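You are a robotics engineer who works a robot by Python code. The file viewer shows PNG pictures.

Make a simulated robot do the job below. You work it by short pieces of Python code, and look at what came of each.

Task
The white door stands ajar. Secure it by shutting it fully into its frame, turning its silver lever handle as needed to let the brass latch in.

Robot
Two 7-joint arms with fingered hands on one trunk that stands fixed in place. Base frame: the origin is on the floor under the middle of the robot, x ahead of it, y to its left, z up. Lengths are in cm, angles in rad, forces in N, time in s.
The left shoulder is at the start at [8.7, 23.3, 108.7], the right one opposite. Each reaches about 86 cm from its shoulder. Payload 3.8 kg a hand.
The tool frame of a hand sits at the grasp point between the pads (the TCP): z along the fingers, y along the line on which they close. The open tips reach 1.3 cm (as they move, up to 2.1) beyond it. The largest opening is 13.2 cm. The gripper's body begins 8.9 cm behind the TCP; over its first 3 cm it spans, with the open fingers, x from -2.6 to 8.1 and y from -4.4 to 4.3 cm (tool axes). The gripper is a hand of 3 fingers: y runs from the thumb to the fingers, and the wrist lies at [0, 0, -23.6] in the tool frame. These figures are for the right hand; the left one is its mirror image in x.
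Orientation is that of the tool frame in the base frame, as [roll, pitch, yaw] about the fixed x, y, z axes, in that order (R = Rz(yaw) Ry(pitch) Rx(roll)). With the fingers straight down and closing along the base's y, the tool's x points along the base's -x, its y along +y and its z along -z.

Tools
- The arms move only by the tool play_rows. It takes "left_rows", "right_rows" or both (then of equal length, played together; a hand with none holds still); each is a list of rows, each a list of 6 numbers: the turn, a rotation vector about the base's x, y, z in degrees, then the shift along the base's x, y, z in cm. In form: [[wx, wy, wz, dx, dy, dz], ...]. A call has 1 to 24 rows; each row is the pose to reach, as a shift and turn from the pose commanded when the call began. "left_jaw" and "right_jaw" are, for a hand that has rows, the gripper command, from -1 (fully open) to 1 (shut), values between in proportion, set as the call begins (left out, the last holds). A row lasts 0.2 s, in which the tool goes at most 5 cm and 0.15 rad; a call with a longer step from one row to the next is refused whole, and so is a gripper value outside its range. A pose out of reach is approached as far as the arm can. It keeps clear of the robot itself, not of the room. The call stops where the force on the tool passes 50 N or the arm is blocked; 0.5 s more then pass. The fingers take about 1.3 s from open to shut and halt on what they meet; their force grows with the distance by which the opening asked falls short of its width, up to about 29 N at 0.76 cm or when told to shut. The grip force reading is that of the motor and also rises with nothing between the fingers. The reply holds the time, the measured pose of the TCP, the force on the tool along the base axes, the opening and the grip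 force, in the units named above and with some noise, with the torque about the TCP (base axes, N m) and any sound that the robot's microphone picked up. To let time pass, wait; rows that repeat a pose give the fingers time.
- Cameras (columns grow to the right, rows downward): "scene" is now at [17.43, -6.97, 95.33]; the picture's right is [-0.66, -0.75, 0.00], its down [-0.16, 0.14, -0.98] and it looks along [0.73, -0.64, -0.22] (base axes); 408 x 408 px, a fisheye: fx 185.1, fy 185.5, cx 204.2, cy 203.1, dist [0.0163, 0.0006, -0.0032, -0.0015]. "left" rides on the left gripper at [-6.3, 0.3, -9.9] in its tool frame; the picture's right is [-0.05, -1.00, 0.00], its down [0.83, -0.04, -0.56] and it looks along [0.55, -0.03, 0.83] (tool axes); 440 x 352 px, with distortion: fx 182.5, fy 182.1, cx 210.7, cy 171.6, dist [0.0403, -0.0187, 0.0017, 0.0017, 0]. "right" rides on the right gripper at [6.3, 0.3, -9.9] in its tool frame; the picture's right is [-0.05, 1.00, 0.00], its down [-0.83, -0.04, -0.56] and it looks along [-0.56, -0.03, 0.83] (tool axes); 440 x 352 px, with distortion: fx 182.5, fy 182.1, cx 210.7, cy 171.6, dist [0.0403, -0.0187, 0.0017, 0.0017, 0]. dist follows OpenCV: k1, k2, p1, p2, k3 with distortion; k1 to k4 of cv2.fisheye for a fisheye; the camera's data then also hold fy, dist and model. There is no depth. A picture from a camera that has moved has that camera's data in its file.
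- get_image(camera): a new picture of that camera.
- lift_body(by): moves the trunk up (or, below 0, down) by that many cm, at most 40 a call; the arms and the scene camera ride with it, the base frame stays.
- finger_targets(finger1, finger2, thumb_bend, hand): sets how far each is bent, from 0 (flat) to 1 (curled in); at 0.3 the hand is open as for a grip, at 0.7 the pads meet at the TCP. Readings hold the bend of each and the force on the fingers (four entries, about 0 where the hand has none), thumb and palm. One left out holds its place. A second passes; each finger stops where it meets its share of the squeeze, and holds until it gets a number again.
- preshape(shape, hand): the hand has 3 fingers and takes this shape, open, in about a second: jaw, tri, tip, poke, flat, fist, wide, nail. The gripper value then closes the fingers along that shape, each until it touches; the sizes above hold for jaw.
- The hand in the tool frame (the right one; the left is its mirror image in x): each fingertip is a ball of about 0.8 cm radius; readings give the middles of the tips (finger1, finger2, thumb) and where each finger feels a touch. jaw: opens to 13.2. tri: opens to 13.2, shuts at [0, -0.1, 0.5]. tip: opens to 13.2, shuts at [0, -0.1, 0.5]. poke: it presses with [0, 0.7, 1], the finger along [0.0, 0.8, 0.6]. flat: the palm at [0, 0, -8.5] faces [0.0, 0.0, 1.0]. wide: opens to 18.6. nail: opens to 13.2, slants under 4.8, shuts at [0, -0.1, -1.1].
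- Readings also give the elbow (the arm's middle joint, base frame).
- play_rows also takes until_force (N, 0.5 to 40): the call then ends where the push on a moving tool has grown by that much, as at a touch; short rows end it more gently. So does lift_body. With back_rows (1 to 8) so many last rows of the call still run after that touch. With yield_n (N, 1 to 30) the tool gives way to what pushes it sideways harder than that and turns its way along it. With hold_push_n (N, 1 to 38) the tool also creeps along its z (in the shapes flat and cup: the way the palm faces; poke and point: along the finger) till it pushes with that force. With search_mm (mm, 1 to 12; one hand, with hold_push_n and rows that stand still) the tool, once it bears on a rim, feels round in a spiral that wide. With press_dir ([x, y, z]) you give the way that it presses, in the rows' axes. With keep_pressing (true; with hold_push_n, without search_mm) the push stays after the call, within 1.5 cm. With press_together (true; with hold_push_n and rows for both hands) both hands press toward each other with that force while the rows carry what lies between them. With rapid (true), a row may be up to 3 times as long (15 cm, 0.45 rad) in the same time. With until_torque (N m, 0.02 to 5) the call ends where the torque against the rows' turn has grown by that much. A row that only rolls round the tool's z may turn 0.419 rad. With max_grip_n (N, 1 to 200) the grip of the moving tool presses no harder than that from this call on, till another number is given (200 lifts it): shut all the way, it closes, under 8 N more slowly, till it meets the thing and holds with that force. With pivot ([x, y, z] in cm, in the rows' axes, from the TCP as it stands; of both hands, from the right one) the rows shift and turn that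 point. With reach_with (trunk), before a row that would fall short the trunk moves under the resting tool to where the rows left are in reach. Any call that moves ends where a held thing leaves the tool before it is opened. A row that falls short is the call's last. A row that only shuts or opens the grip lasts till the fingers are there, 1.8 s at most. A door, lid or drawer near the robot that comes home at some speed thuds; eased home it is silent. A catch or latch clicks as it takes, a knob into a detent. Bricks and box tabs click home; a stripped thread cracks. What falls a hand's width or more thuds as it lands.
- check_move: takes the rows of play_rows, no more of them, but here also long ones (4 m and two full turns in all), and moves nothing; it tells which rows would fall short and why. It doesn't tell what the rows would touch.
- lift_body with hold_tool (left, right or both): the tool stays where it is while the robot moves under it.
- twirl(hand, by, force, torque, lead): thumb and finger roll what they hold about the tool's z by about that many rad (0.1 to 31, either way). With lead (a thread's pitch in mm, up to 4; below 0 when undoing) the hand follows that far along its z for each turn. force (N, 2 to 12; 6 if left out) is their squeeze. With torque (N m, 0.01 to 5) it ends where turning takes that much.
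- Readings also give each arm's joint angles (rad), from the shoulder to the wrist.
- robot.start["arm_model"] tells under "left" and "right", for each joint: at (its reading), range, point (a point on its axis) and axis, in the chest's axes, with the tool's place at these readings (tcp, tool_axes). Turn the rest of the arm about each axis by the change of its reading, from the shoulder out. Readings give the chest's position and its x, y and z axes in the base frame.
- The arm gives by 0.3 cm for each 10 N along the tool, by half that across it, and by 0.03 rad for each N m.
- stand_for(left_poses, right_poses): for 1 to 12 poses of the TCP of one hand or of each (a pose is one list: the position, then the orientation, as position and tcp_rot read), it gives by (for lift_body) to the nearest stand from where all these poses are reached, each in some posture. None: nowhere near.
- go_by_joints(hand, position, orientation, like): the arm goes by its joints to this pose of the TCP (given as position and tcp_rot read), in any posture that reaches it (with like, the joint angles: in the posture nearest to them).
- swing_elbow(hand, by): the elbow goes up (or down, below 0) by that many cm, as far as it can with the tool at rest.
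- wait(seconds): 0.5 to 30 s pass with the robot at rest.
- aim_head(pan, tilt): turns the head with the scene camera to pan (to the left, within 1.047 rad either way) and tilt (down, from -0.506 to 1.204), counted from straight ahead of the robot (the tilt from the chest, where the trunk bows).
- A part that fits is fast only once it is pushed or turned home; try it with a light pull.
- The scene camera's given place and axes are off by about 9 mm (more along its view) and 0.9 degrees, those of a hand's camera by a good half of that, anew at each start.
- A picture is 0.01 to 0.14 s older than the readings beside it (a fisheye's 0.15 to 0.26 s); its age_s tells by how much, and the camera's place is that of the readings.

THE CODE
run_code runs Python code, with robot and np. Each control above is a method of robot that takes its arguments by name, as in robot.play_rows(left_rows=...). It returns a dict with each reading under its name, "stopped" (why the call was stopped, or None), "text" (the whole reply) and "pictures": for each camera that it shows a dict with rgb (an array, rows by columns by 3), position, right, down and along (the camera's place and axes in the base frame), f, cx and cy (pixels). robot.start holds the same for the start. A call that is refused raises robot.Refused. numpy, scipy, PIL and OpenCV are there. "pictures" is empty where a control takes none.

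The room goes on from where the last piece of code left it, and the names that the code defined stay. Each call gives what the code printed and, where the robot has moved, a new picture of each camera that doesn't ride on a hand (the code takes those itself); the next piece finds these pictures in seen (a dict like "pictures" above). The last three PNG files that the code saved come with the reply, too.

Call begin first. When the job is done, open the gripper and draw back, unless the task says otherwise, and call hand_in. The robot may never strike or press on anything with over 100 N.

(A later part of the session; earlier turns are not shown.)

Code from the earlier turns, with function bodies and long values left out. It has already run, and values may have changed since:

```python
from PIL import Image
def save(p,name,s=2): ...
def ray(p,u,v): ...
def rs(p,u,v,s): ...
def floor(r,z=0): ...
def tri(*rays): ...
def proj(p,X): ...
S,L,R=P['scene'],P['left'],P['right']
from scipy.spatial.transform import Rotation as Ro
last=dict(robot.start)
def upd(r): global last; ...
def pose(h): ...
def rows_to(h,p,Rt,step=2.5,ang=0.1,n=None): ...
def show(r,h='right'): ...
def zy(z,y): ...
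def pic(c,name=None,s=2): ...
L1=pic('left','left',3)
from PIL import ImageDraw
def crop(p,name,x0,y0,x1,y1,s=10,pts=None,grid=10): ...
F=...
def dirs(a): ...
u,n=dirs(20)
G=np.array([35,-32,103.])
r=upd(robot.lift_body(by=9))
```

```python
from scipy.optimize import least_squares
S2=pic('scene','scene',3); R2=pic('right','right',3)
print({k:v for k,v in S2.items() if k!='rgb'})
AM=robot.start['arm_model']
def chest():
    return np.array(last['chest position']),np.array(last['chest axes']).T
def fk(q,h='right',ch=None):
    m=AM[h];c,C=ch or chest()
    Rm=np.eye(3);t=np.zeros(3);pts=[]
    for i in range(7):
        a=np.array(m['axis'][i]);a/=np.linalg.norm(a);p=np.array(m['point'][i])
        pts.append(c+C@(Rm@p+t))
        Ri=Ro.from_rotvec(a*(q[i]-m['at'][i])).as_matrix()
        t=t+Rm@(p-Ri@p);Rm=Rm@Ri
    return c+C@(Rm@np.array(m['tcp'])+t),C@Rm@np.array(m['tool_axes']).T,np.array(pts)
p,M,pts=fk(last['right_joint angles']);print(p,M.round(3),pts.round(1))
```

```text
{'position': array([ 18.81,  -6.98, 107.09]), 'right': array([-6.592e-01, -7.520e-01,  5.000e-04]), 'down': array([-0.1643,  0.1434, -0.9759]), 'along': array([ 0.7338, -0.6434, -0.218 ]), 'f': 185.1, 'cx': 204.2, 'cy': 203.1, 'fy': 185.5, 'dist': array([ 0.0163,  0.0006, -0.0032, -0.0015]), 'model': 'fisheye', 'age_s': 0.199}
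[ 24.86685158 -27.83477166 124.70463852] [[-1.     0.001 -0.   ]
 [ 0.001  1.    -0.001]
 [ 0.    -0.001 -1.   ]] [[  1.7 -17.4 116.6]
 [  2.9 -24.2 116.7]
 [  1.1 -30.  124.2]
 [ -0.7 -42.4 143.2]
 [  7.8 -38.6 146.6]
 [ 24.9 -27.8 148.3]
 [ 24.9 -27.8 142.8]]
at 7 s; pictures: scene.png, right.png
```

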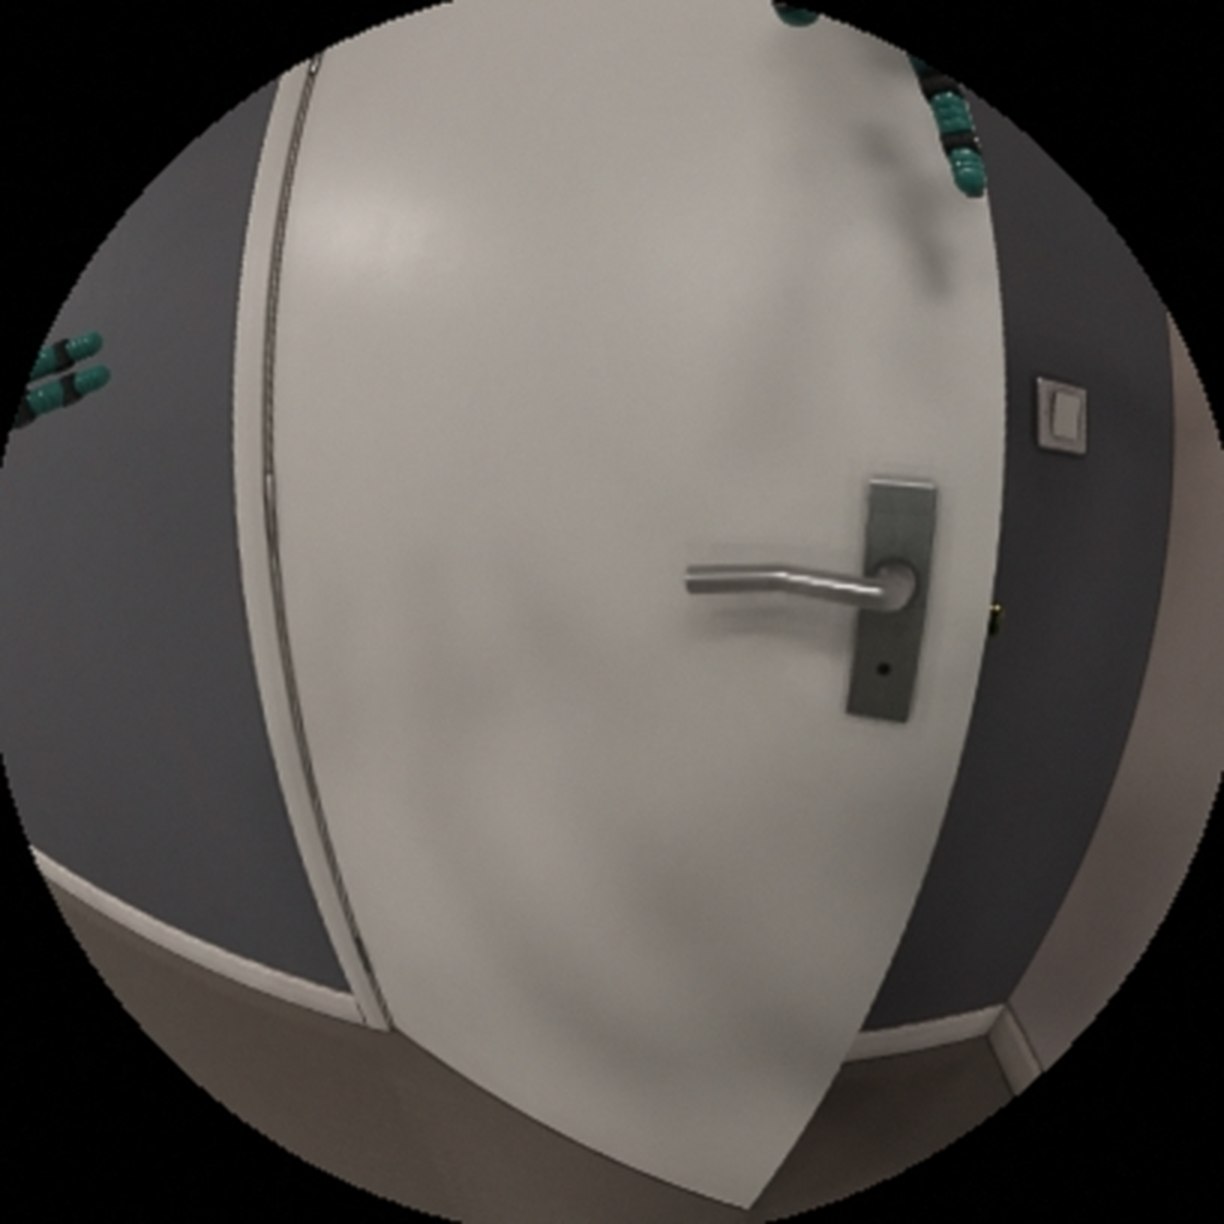

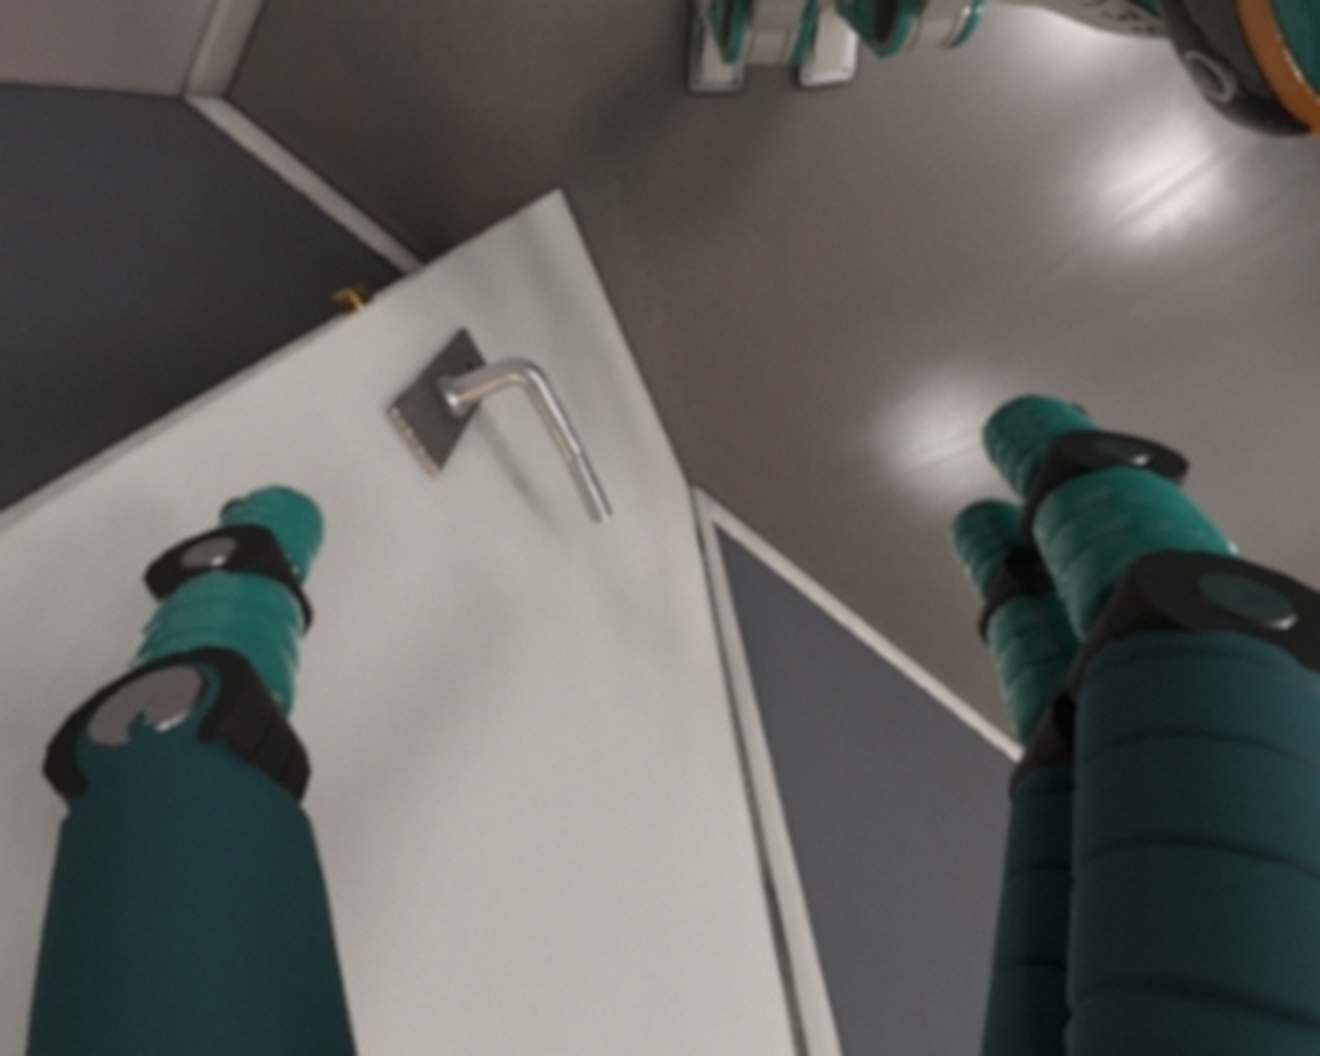

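```python
print('hinge bottom',floor(rs(S2,392,1026,3),1),floor(rs(R2,693,484,3),1))
print('free corner',floor(rs(S2,749,1209,3),1),floor(rs(R2,559,189,3),1))
print('wall L',floor(rs(S2,365,1024,3)),floor(rs(S2,50,878,3)),floor(rs(R2,712,497,3)),floor(rs(R2,1018,745,3)))
print('wall R',floor(rs(S2,843,1062,3)),floor(rs(S2,987,1035,3)),floor(rs(R2,424,263,3)),floor(rs(R2,226,98,3)))
print('hinge mid',tri(rs(S,267,392,3),rs(S2,269,478,3)))
print('switch',tri(rs(S,1053,326,3),rs(S2,1065,413,3)))
B0=np.array([30.7,-39.5,102.4]); A0=19.6
H=np.array([99.5,-14.5,0])
def grasp_pose(door,lever,pitch,top,rad=8.0,depth=0.,skew=0):
    u,n=dirs(A0)
    G=B0+u*rad+n*5.4+[0,0,0.1]
    z=-n*np.cos(np.radians(pitch))+np.array([0,0,-1])*np.sin(np.radians(pitch))+skew*u
    Rt=zy(z,[0,0,1] if top=='f' else [0,0,-1])
    Rl=Ro.from_rotvec(n*np.radians(lever))
    G=B0+Rl.apply(G-B0);Rt=Rl*Rt
    Rd=Ro.from_rotvec([0,0,np.radians(door-A0)])
    return H+Rd.apply(G-H),Rd*Rt
print(grasp_pose(A0,40,0,'f')[0])
rng=np.array(AM['right']['range'])
def ik(p,Rt,q0,w=0.02):
    Mt=Rt.as_matrix();mid=rng.mean(1);half=(rng[:,1]-rng[:,0])/2
    def f(q):
        pp,M,_=fk(q)
        return np.r_[(pp-p)/10,Ro.from_matrix(M@Mt.T).as_rotvec(),w*((q-mid)/half)**3]
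    s=least_squares(f,np.clip(q0,rng[:,0]+1e-3,rng[:,1]-1e-3),bounds=(rng[:,0],rng[:,1]),max_nfev=60)
    return s.x,np.linalg.norm(s.fun[:6])
rs_=np.random.RandomState(0)
for top in 'ft':
  for pitch in (0,25,45):
    for d0 in (A0,36):
        sols=[]
        for k in range(6):
            q,e=ik(*grasp_pose(d0,0,pitch,top),rs_.uniform(rng[:,0],rng[:,1]))
            if e<0.01 and not any(np.abs(q-s).max()<0.3 for s in sols): sols.append(q)
        for q in sols:
            q0=q.copy();mar=[];es=[]
            for d,l in [(d0,0),(d0,25),(d0,45),((d0+45)/2,45),(45,45),(45,0)]:
                q,e=ik(*grasp_pose(d,l,pitch,top),q);mar.append(np.minimum(q-rng[:,0],rng[:,1]-q).min());es.append(e)
            print(top,pitch,d0,q0.round(2),'elbow',fk(q0)[2][3].round(),'margin',np.round(mar,2),round(max(es),3))
```

```text
hinge bottom [101.6792073  -16.80262246   1.        ] [ 97.88540489 -14.57402765   1.        ]
free corner [ 26.44250072 -43.01252835   1.        ] [ 24.99407408 -43.16473457   1.        ]
wall L [105.86226236 -11.64285293   0.        ] [199.67298037  78.81235718   0.        ] [103.13580632  -8.9749674    0.        ] [226.31178004 115.09975834   0.        ]
wall R [ 32.79731775 -81.28778042   0.        ] [   7.37607419 -105.19828624    0.        ] [ 37.64154196 -75.34173992   0.        ] [   6.76858007 -105.71589832    0.        ]
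hinge mid (array([ 96.72, -15.52, 110.35]), [0.02, 0.02])
switch (array([ 23.11, -87.68, 120.29]), [0.2, 0.2])
[ 34.72237882 -32.33556086  97.33430357]
f 0 19.6 [ 0.27 -0.1  -0.39  2.21  1.42  1.62 -2.3 ] elbow [  6. -19.  85.] margin [0.3  0.3  0.13 0.22 0.33 0.27] 0.001
f 0 36 [ 0.21  0.27  0.12  2.27 -0.92 -1.22  0.82] elbow [  6. -33.  85.] margin [0.24 0.3  0.32 0.42 0.56 0.48] 0.0
f 0 36 [-1.11  2.57  0.62  2.18 -2.76  1.93 -0.47] elbow [ 23. -44. 128.] margin [0. 0. 0. 0. 0. 0.] 0.15
f 0 36 [ 2.   -0.35  2.57  2.28  0.93 -0.82 -2.21] elbow [ 29.  -3. 117.] margin [0.   0.02 0.   0.   0.46 0.48] 0.001
f 25 19.6 [ 0.51 -0.24 -0.21  2.34  1.63  1.86 -2.64] elbow [ 13. -15.  87.] margin [0.15 0.12 0.   0.   0.14 0.  ] 0.035
f 25 36 [ 0.89  1.6  -0.87  2.36  0.43 -1.83  1.94] elbow [ 14. -55. 119.] margin [0.14 0.11 0.05 0.16 0.36 0.44] 0.0
f 25 36 [ 0.49  0.25  0.31  2.34  2.58  1.72 -2.73] elbow [ 15. -32.  88.] margin [0.17 0.08 0.   0.07 0.14 0.  ] 0.012
f 25 36 [ 2.04 -0.4   2.21  2.36  2.83  0.66  1.87] elbow [ 29.  -2. 118.] margin [0.   0.   0.   0.   0.24 0.13] 0.101
f 25 36 [ 1.22  1.66 -1.26  2.37  0.47 -1.78  2.05] elbow [ 14. -54. 122.] margin [0.14 0.11 0.05 0.16 0.36 0.44] 0.0
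f 25 36 [ 0.56  0.07  0.42  2.34 -0.64 -1.6   0.24] elbow [ 16. -26.  87.] margin [0.17 0.29 0.38 0.47 0.59 0.44] 0.0
f 45 19.6 [ 0.8  -0.37  0.12  2.37 -1.45 -2.01  0.23] elbow [ 19. -10.  92.] margin [0.   0.   0.   0.26 0.48 0.42] 0.001
f 45 19.6 [-1.05  2.57  1.33  2.27 -1.72  1.85 -0.48] elbow [ 23. -43. 131.] margin [0.   0.   0.   0.   0.   0.38] 0.409
f 45 19.6 [ 0.8  -0.36  0.12  2.37  1.7   2.01 -2.91] elbow [ 19. -10.  92.] margin [0. 0. 0. 0. 0. 0.] 0.203
f 45 36 [ 1.39  1.77 -1.25  2.25 -2.2   1.53 -1.28] elbow [ 12. -54. 126.] margin [0.26 0.29 0.22 0.29 0.41 0.59] 0.0
f 45 36 [ 1.05  1.74 -0.86  2.24  0.94 -1.59  1.82] elbow [ 12. -55. 124.] margin [0.27 0.27 0.18 0.24 0.35 0.6 ] 0.0
f 45 36 [-0.45  2.21  0.46  2.14 -2.05  1.25 -1.15] elbow [ 12. -50. 133.] margin [0.35 0.1  0.   0.   0.   0.38] 0.002
f 45 36 [ 1.11 -0.16  0.93  2.24 -0.87 -1.7  -0.29] elbow [ 28. -16.  97.] margin [0.24 0.29 0.32 0.4  0.48 0.42] 0.0
t 0 19.6 [ 0.27 -0.09 -0.4   2.21  1.43  1.63  0.84] elbow [  7. -20.  85.] margin [0.3  0.32 0.33 0.27 0.4  0.28] 0.001
t 0 19.6 [ 0.27 -0.09 -0.4   2.21 -1.72 -1.63 -2.3 ] elbow [  7. -20.  85.] margin [0.3  0.31 0.12 0.25 0.56 0.48] 0.001
t 0 36 [ 0.23  0.83 -0.21  2.27  2.41  1.67  1.23] elbow [  7. -47.  94.] margin [0.24 0.3  0.32 0.42 0.4  0.28] 0.001
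t 0 36 [ 0.27  0.97 -0.31  2.27 -0.66 -1.77 -1.8 ] elbow [  8. -50.  98.] margin [0.24 0.29 0.31 0.42 0.56 0.48] 0.0
t 0 36 [ 0.2   0.39  0.05  2.27 -0.89 -1.32 -2.24] elbow [  5. -36.  87.] margin [0.24 0.29 0.31 0.42 0.56 0.48] 0.0
t 0 36 [-1.11  2.57  0.62  2.18  0.38 -1.93 -0.47] elbow [ 23. -44. 128.] margin [0.   0.   0.   0.   0.   0.09] 0.139
t 0 36 [0.21 0.23 0.14 2.27 2.22 1.19 0.79] elbow [  6. -32.  85.] margin [0.24 0.3  0.32 0.42 0.4  0.28] 0.001
t 25 19.6 [ 0.51 -0.23 -0.22  2.34 -1.51 -1.87 -2.64] elbow [ 13. -15.  87.] margin [0.14 0.12 0.   0.   0.31 0.44] 0.035
t 25 19.6 [ 0.51 -0.24 -0.21  2.34  1.63  1.85  0.5 ] elbow [ 13. -15.  88.] margin [0.15 0.13 0.13 0.34 0.48 0.1 ] 0.001
t 25 36 [ 0.6  -0.01  0.48  2.35  2.47  1.54  0.16] elbow [ 17. -23.  88.] margin [0.17 0.29 0.38 0.46 0.48 0.1 ] 0.001
t 25 36 [ 1.41  1.67 -1.48  2.37  0.48 -1.75 -1.05] elbow [ 15. -54. 124.] margin [0.14 0.13 0.07 0.18 0.37 0.44] 0.0
t 25 36 [-0.72  2.34  0.54  2.26  0.69 -1.5  -0.76] elbow [ 16. -48. 133.] margin [0.22 0.05 0.   0.01 0.05 0.35] 0.019
t 25 36 [ 0.43  0.5   0.18  2.34 -0.41 -1.85 -2.48] elbow [ 13. -39.  90.] margin [0.16 0.16 0.03 0.08 0.33 0.44] 0.001
t 45 19.6 [-1.05  2.57  1.33  2.27  1.42 -1.85 -0.48] elbow [ 23. -43. 131.] margin [0.   0.   0.   0.   0.   0.39] 0.409
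t 45 19.6 [ 2.27  1.16 -2.04  2.41  1.46 -1.72 -0.35] elbow [ 26. -41. 135.] margin [0.11 0.28 0.25 0.18 0.37 0.6 ] 0.001
t 45 36 [ 1.39  1.77 -1.25  2.25  0.94 -1.53 -1.28] elbow [ 12. -54. 126.] margin [0.26 0.27 0.19 0.25 0.37 0.6 ] 0.0
t 45 36 [ 1.19 -0.21  1.02  2.24  2.23  1.62 -0.35] elbow [ 29. -14.  99.] margin [0.2  0.26 0.3  0.35 0.4  0.4 ] 0.001
t 45 36 [ 1.41 -0.3   1.27  2.25 -0.98 -1.43  2.65] elbow [ 30. -10. 104.] margin [0.18 0.13 0.   0.05 0.3  0.44] 0.003
t 45 36 [ 1.21  1.76 -1.04  2.24 -2.2   1.56  1.84] elbow [ 12. -54. 125.] margin [0.27 0.28 0.21 0.28 0.4  0.6 ] 0.0
at 7 s; pictures: none, as the robot has not moved
```

```python
def push_pose(door,off,tilt=55,r=70,z=122):
    u,n=dirs(door); t=np.radians(tilt)
    return H-u*r+n*off+[0,0,z],zy(-n*np.sin(t)+np.array([0,0,-np.cos(t)]),n)
q=np.array(last['right_joint angles'])
for tilt in (45,55):
  q=np.array(last['right_joint angles'])
  for d,o in [(A0,6),(A0,1),(28,1),(37,1)]:
    p,Rt=push_pose(d,o,tilt);q,e=ik(p,Rt,q,0.002);pts=fk(q)[2]
    print(d,p.round(1),q.round(2),round(e,3),pts[3].round(),pts[5].round())
  print(robot.check_move(right_rows=rows_to('right',*push_pose(A0,6,tilt),n=12)+[rows_to('right',*push_pose(d,1,tilt),n=1)[0] for d in np.linspace(A0,37,10)])['text'])
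```

```text
19.6 [ 31.5 -32.3 122. ] [-0.02  2.52  0.87  2.19 -1.18  1.86  2.25] 0.0 [ 10. -41. 143.] [ 26. -17. 139.]
19.6 [ 33.2 -37.  122. ] [ 0.07  2.44  0.68  2.18 -1.3   1.82  2.12] 0.0 [  8. -44. 142.] [ 28. -21. 139.]
28 [ 37.2 -46.5 122. ] [ 0.35  2.23  0.29  2.12 -1.57  1.71  1.73] 0.0 [  5. -49. 137.] [ 29. -32. 139.]
37 [ 43.  -55.8 122. ] [ 0.52  2.14 -0.03  1.87 -1.71  1.46  1.32] 0.0 [  5. -51. 134.] [ 33. -42. 139.]
every row is in reach
right fingertips at the last pose, as now bent (base frame): [[38.9, -52.7, 116.6], [40.8, -51.2, 116.6], [46.2, -60.3, 127.2]]
19.6 [ 31.5 -32.3 122. ] [-0.15  2.57  0.99  2.26 -1.28  1.96  2.37] 0.0 [ 12. -40. 143.] [ 25. -14. 136.]
19.6 [ 33.2 -37.  122. ] [-0.01  2.49  0.74  2.26 -1.4   1.87  2.23] 0.0 [  9. -42. 142.] [ 27. -19. 136.]
28 [ 37.2 -46.5 122. ] [ 0.31  2.25  0.29  2.24 -1.72  1.72  1.85] 0.0 [  5. -49. 138.] [ 28. -29. 136.]
37 [ 43.  -55.8 122. ] [ 0.69  2.14 -0.23  2.04 -1.92  1.43  1.47] 0.0 [  4. -52. 134.] [ 31. -40. 136.]
every row is in reach
right fingertips at the last pose, as now bent (base frame): [[39.5, -53.5, 115.8], [41.4, -52.1, 115.8], [45.6, -59.5, 128.1]]
at 7 s; pictures: scene
```

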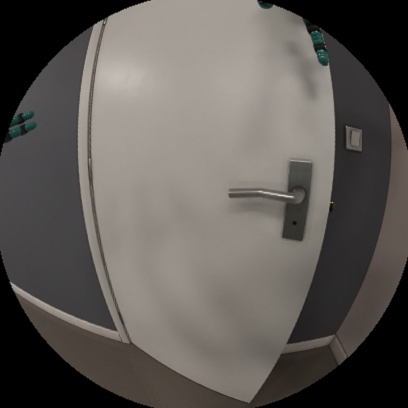

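```python
r=upd(robot.play_rows(right_rows=[[0]*6]*2,right_jaw=0.9));show(r)
r=upd(robot.play_rows(right_rows=rows_to('right',*push_pose(A0,5,50),n=16)));show(r)
L2=pic('left','left',3);R3=pic('right','right',2)
```

```text
stopped None t 10.0
  position [24.68, -27.9, 124.9]
  tcp_rot [-3.141, 0.0, 3.141]
  force [0.1, 0.4, -0.2]
  ft_torque [-0.02, -0.01, 0.0]
  opening 0.69
  finger_force 0.1
  finger forces [0.0, 0.1, 0.0, 0.0, 0.0, 0.0]
  elbow [-1.09, -42.62, 143.1]
  joint angles [0.585, 2.541, 0.201, 1.991, -0.456, 1.658, 2.135]
stopped None t 13.8
  position [31.94, -33.21, 122.09]
  tcp_rot [-2.27, 0.0, -2.795]
  force [-0.3, 0.0, 0.4]
  ft_torque [-0.01, 0.03, 0.03]
  opening 0.73
  finger_force 0.0
  finger forces [0.0, 0.1, 0.0, 0.0, 0.0, 0.1]
  elbow [9.27, -40.09, 143.68]
  joint angles [0.014, 2.56, 0.805, 2.227, -1.234, 1.84, 2.258]
at 14 s; pictures: scene, left.png, right.png
```

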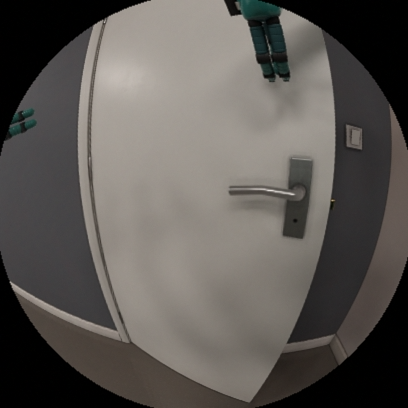

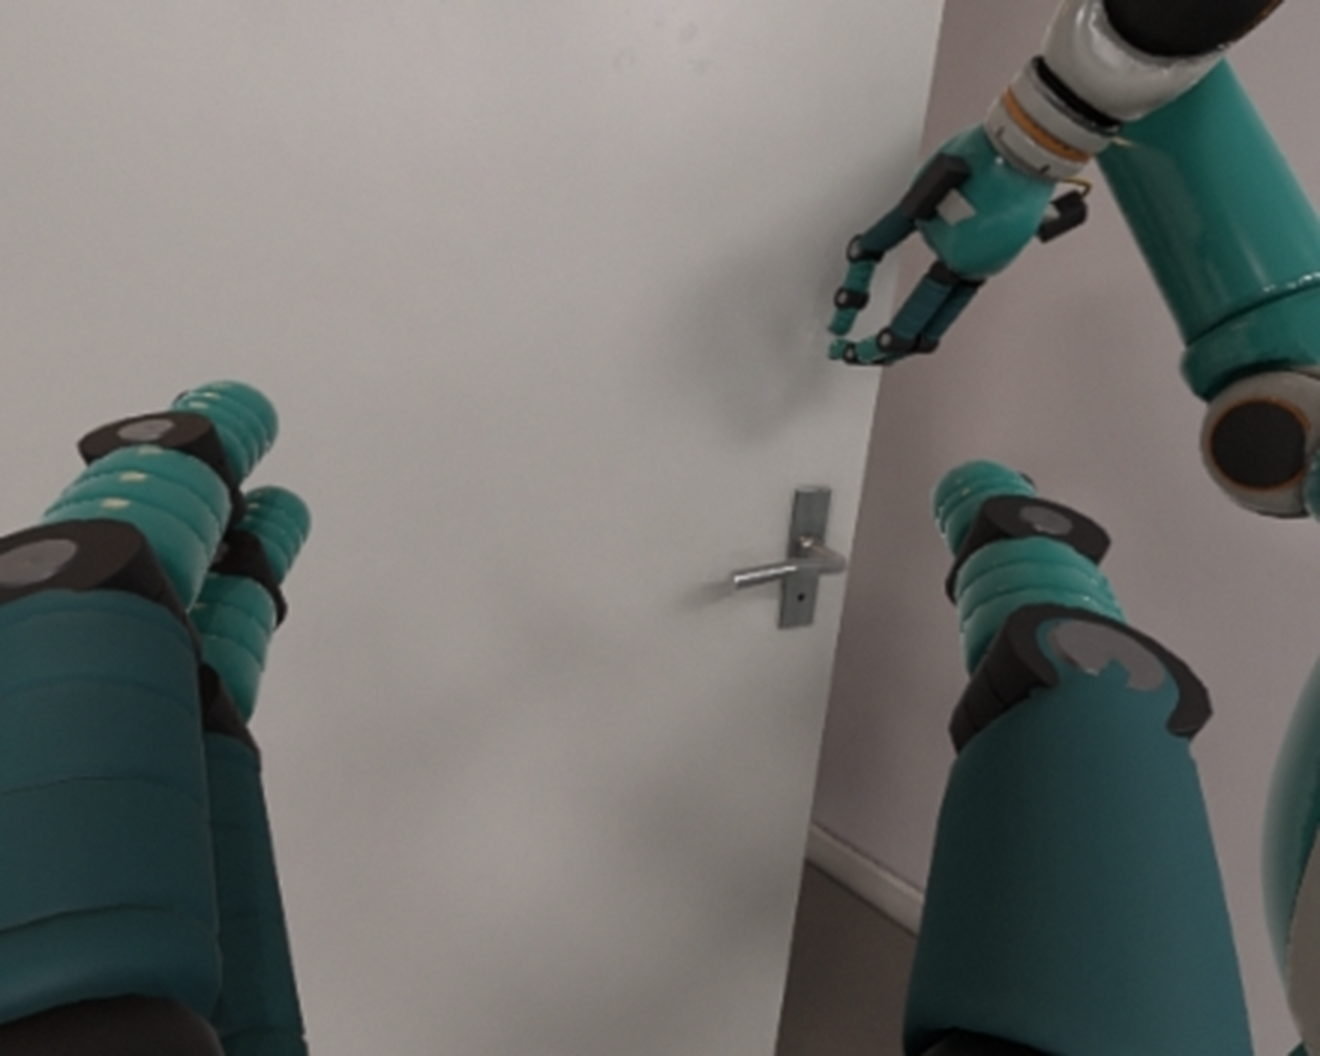

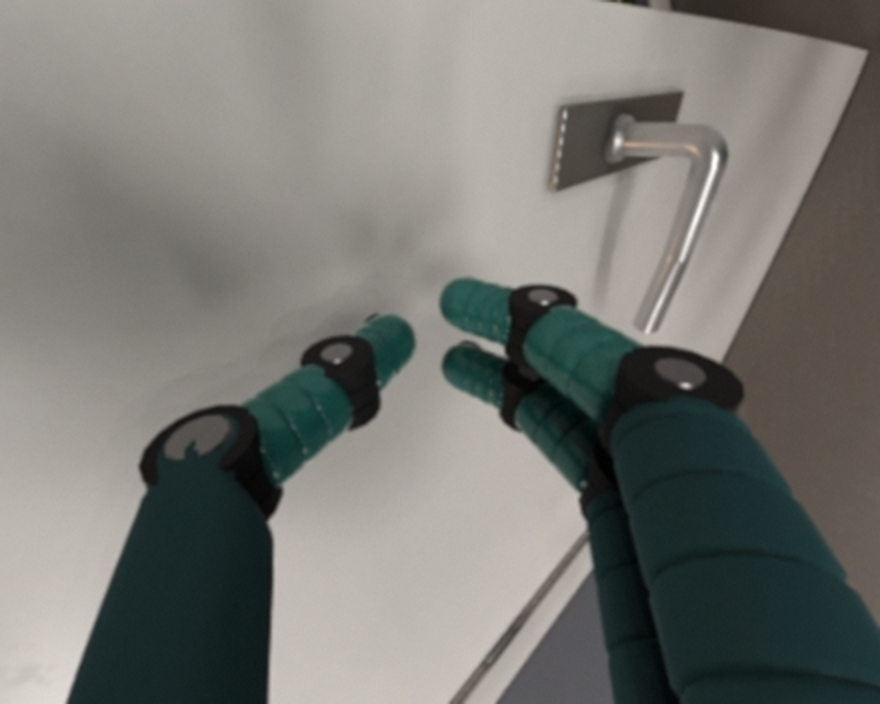

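```python
r=upd(robot.play_rows(right_rows=rows_to('right',*push_pose(A0,0,50),n=16),until_force=3));show(r);print(r['text'][:300])
u,n=dirs(A0);print('offset',(pose('right')[0]-H)@n)
```

```text
stopped None t 17.5
  position [33.39, -37.93, 121.89]
  tcp_rot [-2.271, 0.002, -2.805]
  force [0.1, -0.2, -0.6]
  ft_torque [-0.04, -0.01, 0.04]
  opening 0.74
  finger_force 0.0
  finger forces [0.0, 0.0, 0.1, 0.1, 0.1, 0.1]
  elbow [8.85, -43.63, 141.44]
  joint angles [0.031, 2.436, 0.705, 2.213, -1.379, 1.855, 2.154]
t: 17.5
left_position: [50.08, 1.98, 116.89]
left_tcp_rot: [-0.001, 1.274, -1.574]
left_force: [0.1, 0.3, 0.0]
left_ft_torque: [0.01, 0.0, 0.02]
left_opening: 13.18
left_finger_force: 0.1
left_shape: jaw
left_bend: [0.3, 0.3, 0.3]
left_finger forces: [0.0, 0.0, 0.0, 0.1, 0.1, 0.1]
left_fingertips: [
offset 0.10429715738299981
at 18 s; pictures: scene
```

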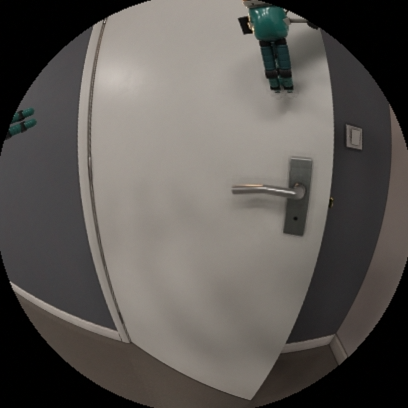

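```python
def path_rows(h,poses): return [rows_to(h,p,Rt,n=1)[0] for p,Rt in poses]
r=upd(robot.play_rows(right_rows=path_rows('right',[push_pose(d,0,50) for d in np.linspace(A0,27.5,25)[1:]]),until_force=10));show(r)
r=upd(robot.wait(seconds=1));print(r['right_force'])
R4=pic('right','right',2);S4=pic('scene','scene',3)
```

```text
stopped None t 22.7
  position [37.33, -46.88, 121.99]
  tcp_rot [-2.271, -0.002, -2.664]
  force [-0.3, 0.4, -0.3]
  ft_torque [0.03, -0.02, 0.02]
  opening 0.84
  finger_force 0.0
  finger forces [0.0, 0.0, 0.1, 0.1, 0.1, 0.0]
  elbow [6.81, -50.83, 135.07]
  joint angles [0.15, 2.147, 0.52, 2.149, -1.709, 1.824, 1.77]
[0.4, 0.2, 0.2]
at 24 s; pictures: scene, right.png, scene.png
```

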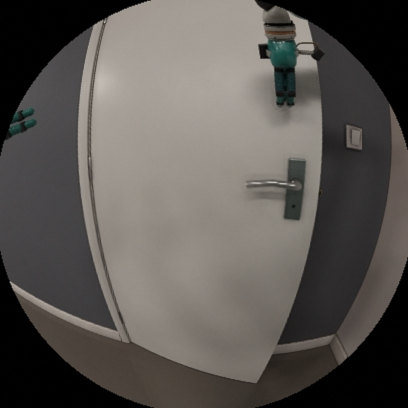

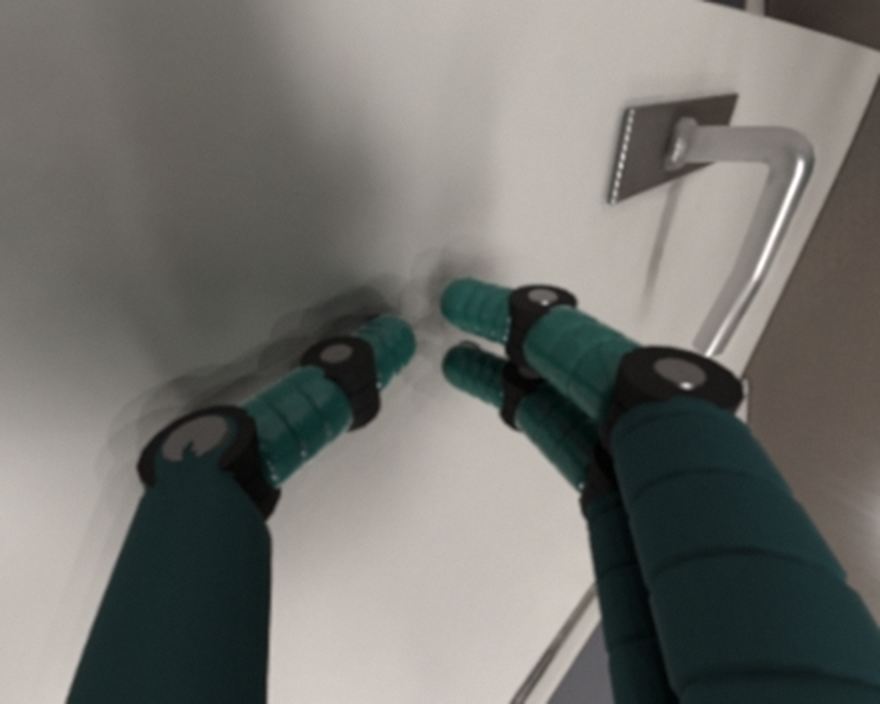

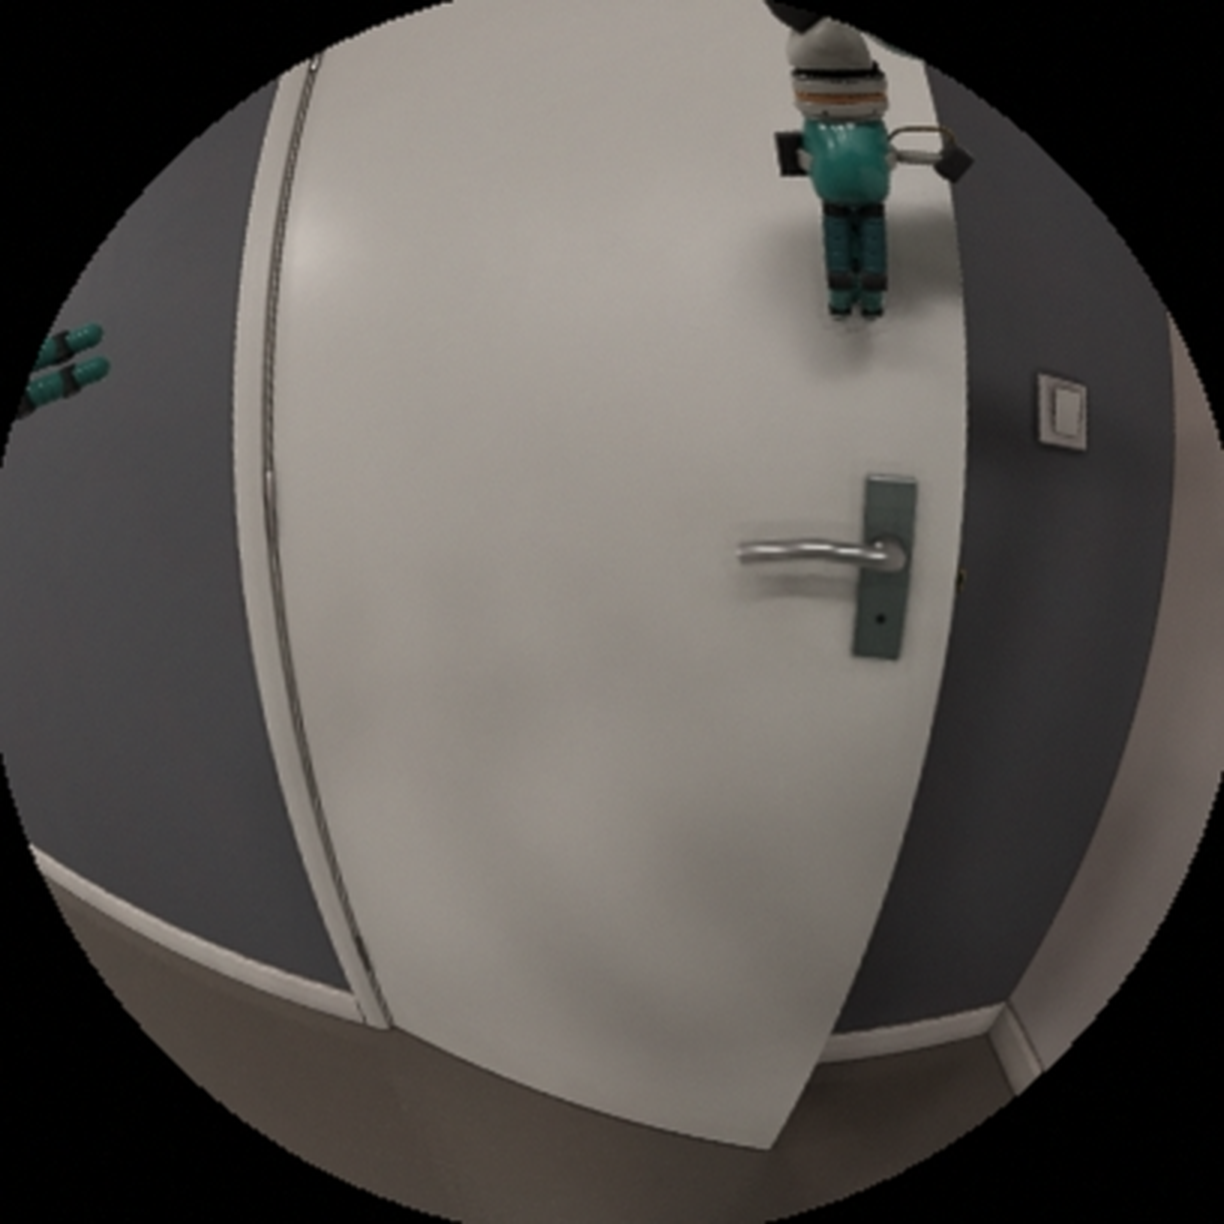

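```python
r=upd(robot.play_rows(right_rows=path_rows('right',[push_pose(d,0,50) for d in np.linspace(27.5,35,25)[1:]]),until_force=10));show(r)
r=upd(robot.wait(seconds=1))
r=upd(robot.play_rows(right_rows=rows_to('right',*push_pose(35,9,50),step=1.2)));show(r)
R5=pic('right','right',3);S5=pic('scene','scene',3);L5=pic('left','left',3)
```

```text
stopped None t 29.0
  position [42.29, -54.64, 121.99]
  tcp_rot [-2.264, 0.002, -2.525]
  force [0.3, 0.7, 0.1]
  ft_torque [0.01, 0.01, -0.01]
  opening 0.66
  finger_force 0.0
  finger forces [0.0, 0.1, 0.0, 0.0, 0.0, 0.1]
  elbow [6.76, -53.76, 128.85]
  joint angles [0.197, 1.934, 0.449, 1.965, -1.95, 1.7, 1.381]
stopped None t 32.0
  position [36.93, -47.38, 122.0]
  tcp_rot [-2.269, 0.003, -2.53]
  force [-0.1, 0.4, 0.0]
  ft_torque [0.01, -0.01, 0.01]
  opening 0.77
  finger_force 0.1
  finger forces [0.0, 0.1, 0.0, 0.0, 0.0, 0.1]
  elbow [6.31, -53.41, 130.03]
  joint angles [0.271, 1.955, 0.525, 2.222, -1.803, 1.901, 1.604]
at 32 s; pictures: scene, right.png, scene.png, left.png
```

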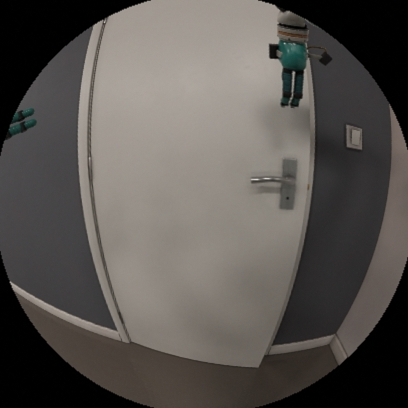

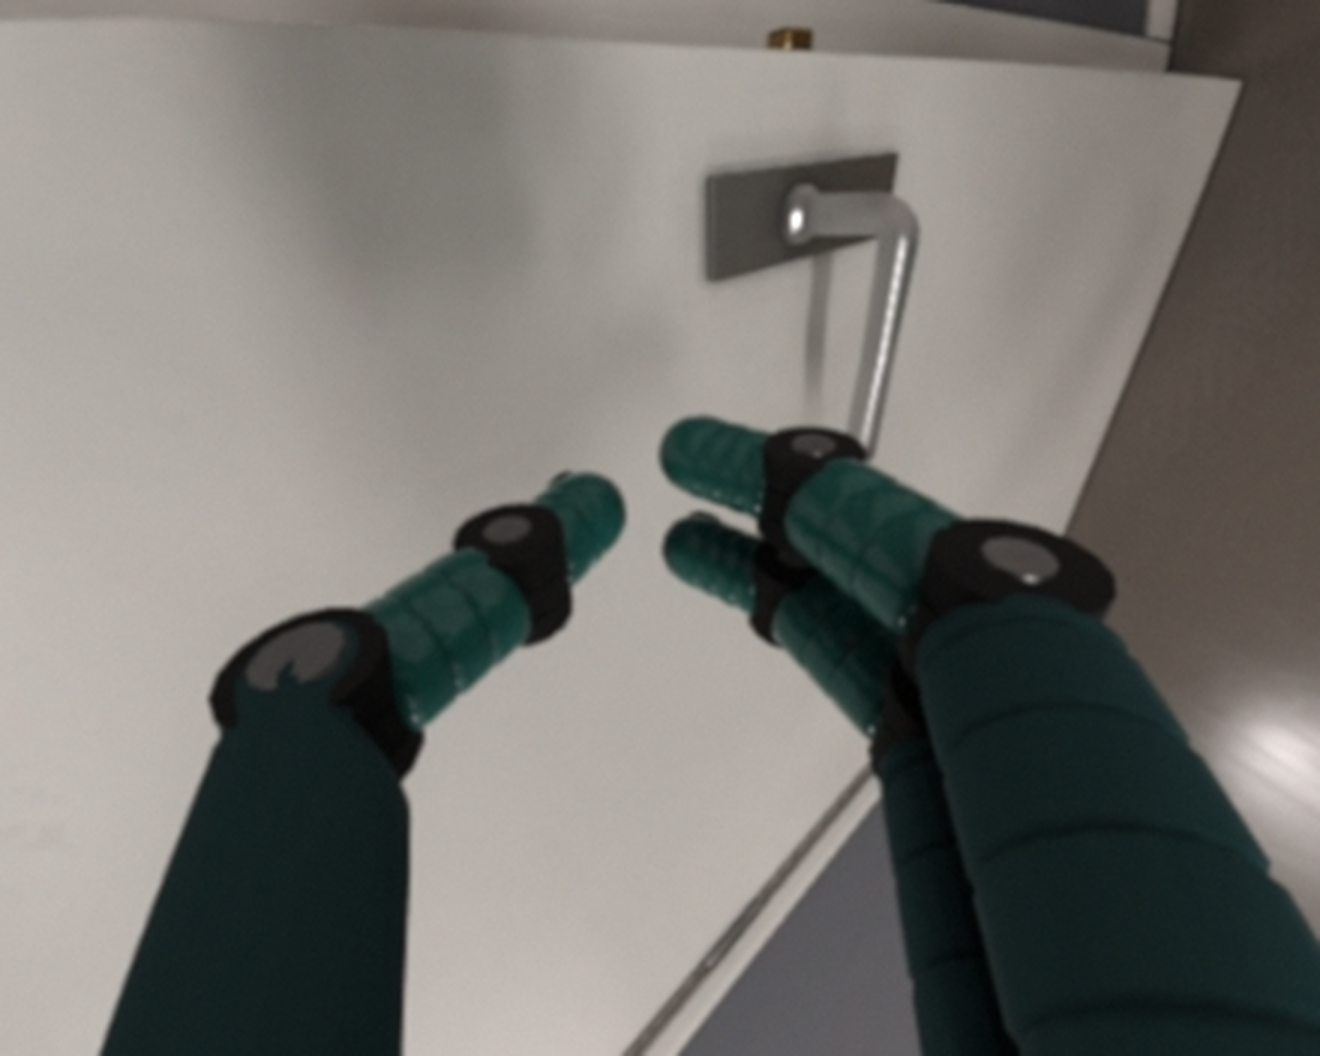

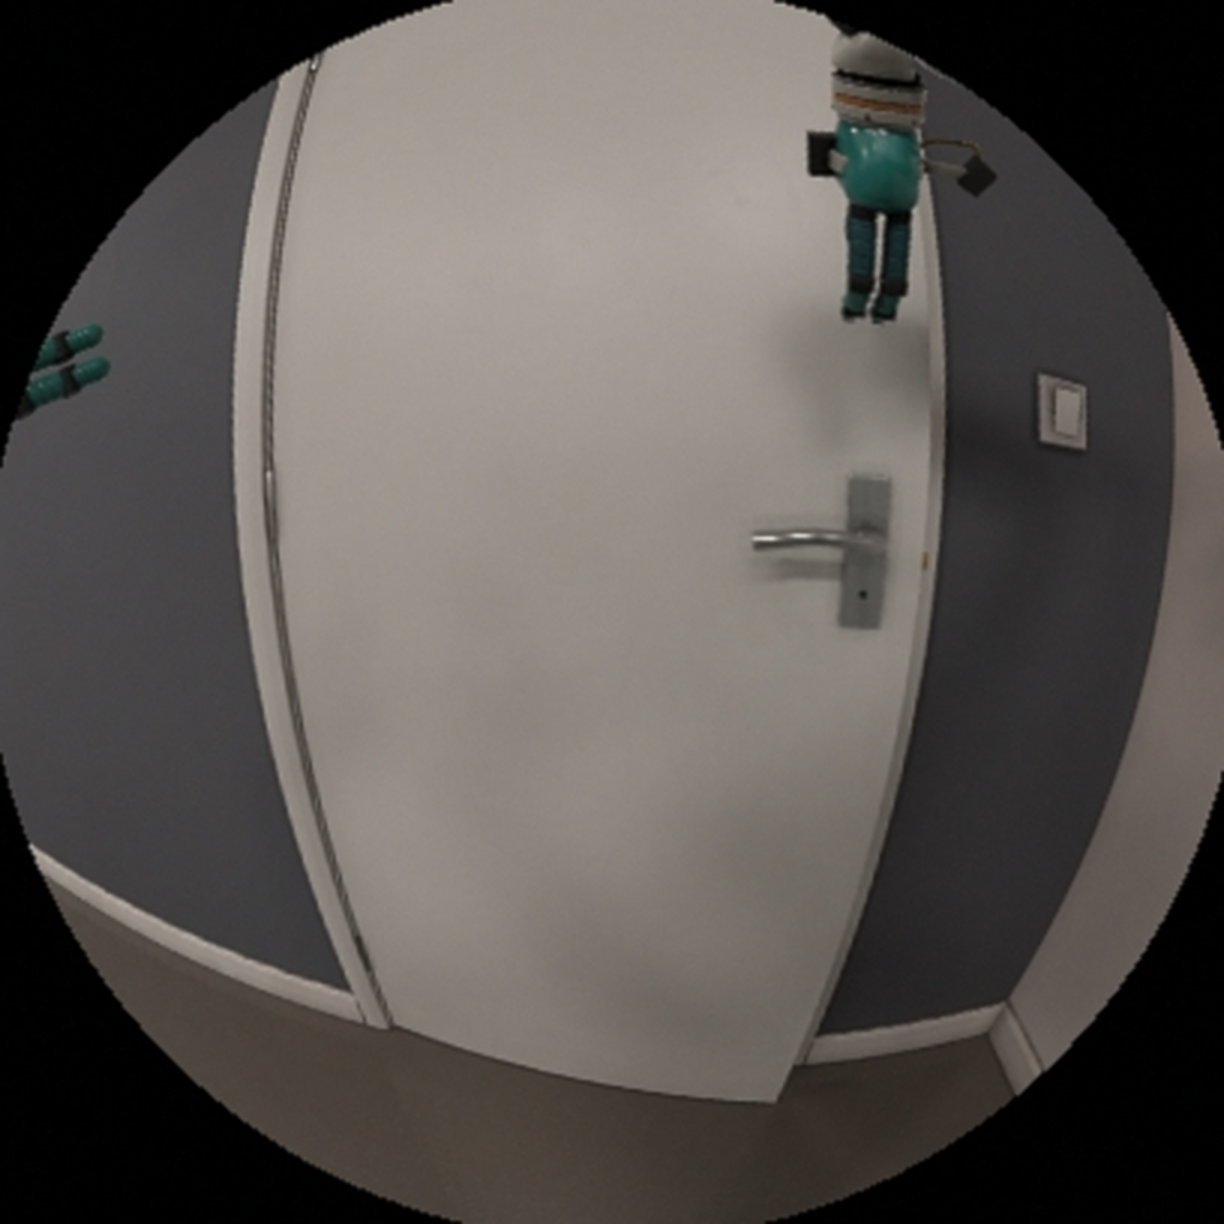

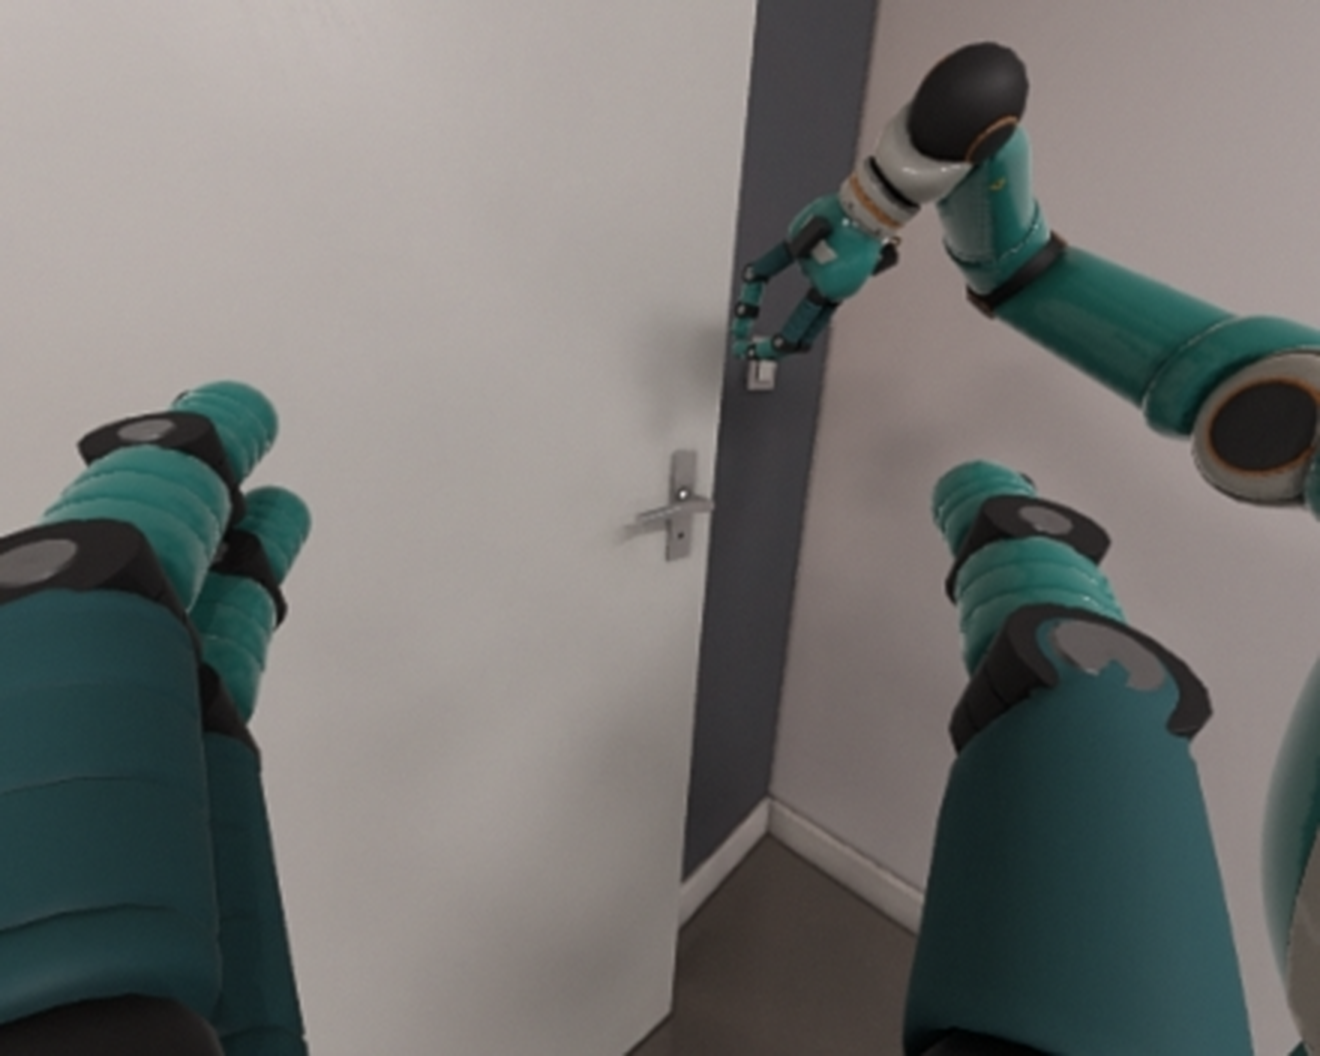

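```python
print('base',tri(rs(S5,868,541,3),rs(R5,800,214,3),rs(L5,683,493,3)))
print('TL',tri(rs(S5,848,476,3),rs(R5,714,281,3),rs(L5,676,451,3)))
print('TR',tri(rs(S5,891,477,3),rs(R5,711,176,3),rs(L5,696,450,3)))
print('BR',tri(rs(S5,879,629,3),rs(R5,897,153,3),rs(L5,687,559,3)))
print('tip',tri(rs(S5,754,542,3),rs(L5,636,521,3)))
print('corner',floor(rs(S5,776,1102,3),1),floor(rs(R5,1242,81,3),1),floor(rs(L5,671,1011,3),1))
for d in (35.5,36,36.5): print(d,H+Ro.from_rotvec([0,0,np.radians(d-A0)]).apply(B0-H))
D1=36.2
u,n=dirs(D1)
p,Rt=grasp_pose(D1,0,0,'f');pp=p+n*6+[0,0,0]
q1,e=ik(pp,Rt,np.array([0.21,0.27,0.12,2.27,-0.92,-1.22,0.82]),0.002);print(q1,e)
q0=np.array(last['right_joint angles'])
for s in np.linspace(0,1,11):
    q=q0+(q1-q0)*s;p_,M,pts=fk(q);print(round(s,1),p_.round(),'off',round((p_-H)@n,1),'wrist',pts[5].round(),'elbow',pts[3].round(),'z',M[:,2].round(2))
```

```text
base (array([ 40.8 , -58.26, 102.24]), [0.84, 0.45, 0.81])
TL (array([ 42.47, -56.91, 108.28]), [0.79, 0.34, 0.72])
TR (array([ 39.3 , -59.65, 108.25]), [1.12, 0.38, 1.0])
BR (array([ 39.42, -59.79,  92.89]), [1.25, 0.28, 1.13])
tip (array([ 47.84, -49.13, 101.52]), [0.89, 0.89])
corner [ 37.79360015 -64.26269715   1.        ] [ 36.5491794  -63.19869507   1.        ] [ 36.13570471 -60.43586934   1.        ]
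35.5 [ 40.18117837 -57.39192698 102.4       ]
36 [ 40.55773497 -57.90794159 102.4       ]
36.5 [ 40.93878026 -58.42065052 102.4       ]
[ 0.13811954  0.1971836  -0.01927109  2.39849485 -1.04981702 -1.28985124
  0.79846115] 4.750694048172493e-06
0.0 [ 37. -47. 122.] off 10.5 wrist [ 27. -32. 137.] elbow [  6. -53. 130.] z [ 0.44 -0.63 -0.64]
0.1 [ 41. -42. 115.] off 12.5 wrist [ 28. -36. 133.] elbow [  7. -55. 124.] z [ 0.58 -0.25 -0.77]
0.2 [ 44. -34. 111.] off 17.1 wrist [ 28. -38. 129.] elbow [  7. -56. 119.] z [ 0.66  0.16 -0.74]
0.3 [ 45. -27. 112.] off 22.1 wrist [ 29. -39. 124.] elbow [  7. -56. 113.] z [ 0.68  0.51 -0.52]
0.4 [ 45. -23. 116.] off 25.4 wrist [ 29. -39. 120.] elbow [  7. -55. 107.] z [ 0.69  0.7  -0.18]
0.5 [ 45. -22. 120.] off 25.7 wrist [ 29. -38. 115.] elbow [  7. -53. 102.] z [0.69 0.69 0.21]
0.6 [ 45. -26. 124.] off 22.9 wrist [ 29. -37. 111.] elbow [  6. -50.  97.] z [0.7  0.48 0.54]
0.7 [ 45. -32. 124.] off 18.0 wrist [ 28. -35. 108.] elbow [  5. -46.  92.] z [0.71 0.12 0.7 ]
0.8 [ 45. -39. 121.] off 13.0 wrist [ 28. -32. 105.] elbow [  5. -41.  89.] z [ 0.71 -0.29  0.65]
0.9 [ 43. -43. 113.] off 10.0 wrist [ 27. -29. 103.] elbow [  4. -36.  86.] z [ 0.67 -0.63  0.39]
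1.0 [ 40. -44. 102.] off 10.9 wrist [ 26. -25. 102.] elbow [  3. -30.  85.] z [ 0.59 -0.81  0.  ]
at 32 s; pictures: none, as the robot has not moved
```

```python
for s in (0.2,0.42,0.72):
    q=q0+(q1-q0)*s;p_,M,pts=fk(q)
    r=upd(robot.go_by_joints(hand='right',position=list(p_),orientation=list(Ro.from_matrix(M).as_euler('xyz')),like=list(q)))
    show(r);print(q.round(2))
    if r['stopped'] or np.abs(np.array(r['right_joint angles'])-q).max()>0.4: break
L6=pic('left','left',2)
```

```text
stopped None t 33.5
  position [43.91, -34.0, 111.43]
  tcp_rot [-2.611, 0.542, -2.054]
  force [0.3, -1.4, 0.6]
  ft_torque [0.02, 0.04, 0.03]
  opening 0.77
  finger_force 0.0
  finger forces [0.0, 0.1, 0.1, 0.0, 0.0, 0.1]
  elbow [6.93, -56.27, 119.24]
  joint angles [0.229, 1.627, 0.435, 2.255, -1.639, 1.248, 1.45]
[ 0.24  1.6   0.42  2.26 -1.65  1.26  1.44]
stopped None t 35.5
  position [45.48, -22.21, 115.96]
  tcp_rot [-2.205, 1.399, -1.393]
  force [0.8, 0.2, 0.2]
  ft_torque [-0.01, -0.02, 0.0]
  opening 0.77
  finger_force 0.0
  finger forces [0.0, 0.0, 0.1, 0.1, 0.1, 0.0]
  elbow [5.25, -56.39, 113.52]
  joint angles [0.096, 1.47, 0.236, 2.286, -1.281, 0.276, 1.147]
[ 0.22  1.22  0.3   2.3  -1.49  0.56  1.27]
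Traceback (most recent call last):
  File "code16", line 4, in <module>
    r=upd(robot.go_by_joints(hand='right',position=list(p_),orientation=list(Ro.from_matrix(M).as_euler('xyz')),like=list(q)))
          ~~~~~~~~~~~~~~~~~~^^^^^^^^^^^^^^^^^^^^^^^^^^^^^^^^^^^^^^^^^^^^^^^^^^^^^^^^^^^^^^^^^^^^^^^^^^^^^^^^^^^^^^^^^^^^^^^^^
Refused: it found no way there; nothing moved
at 35 s; pictures: scene
```

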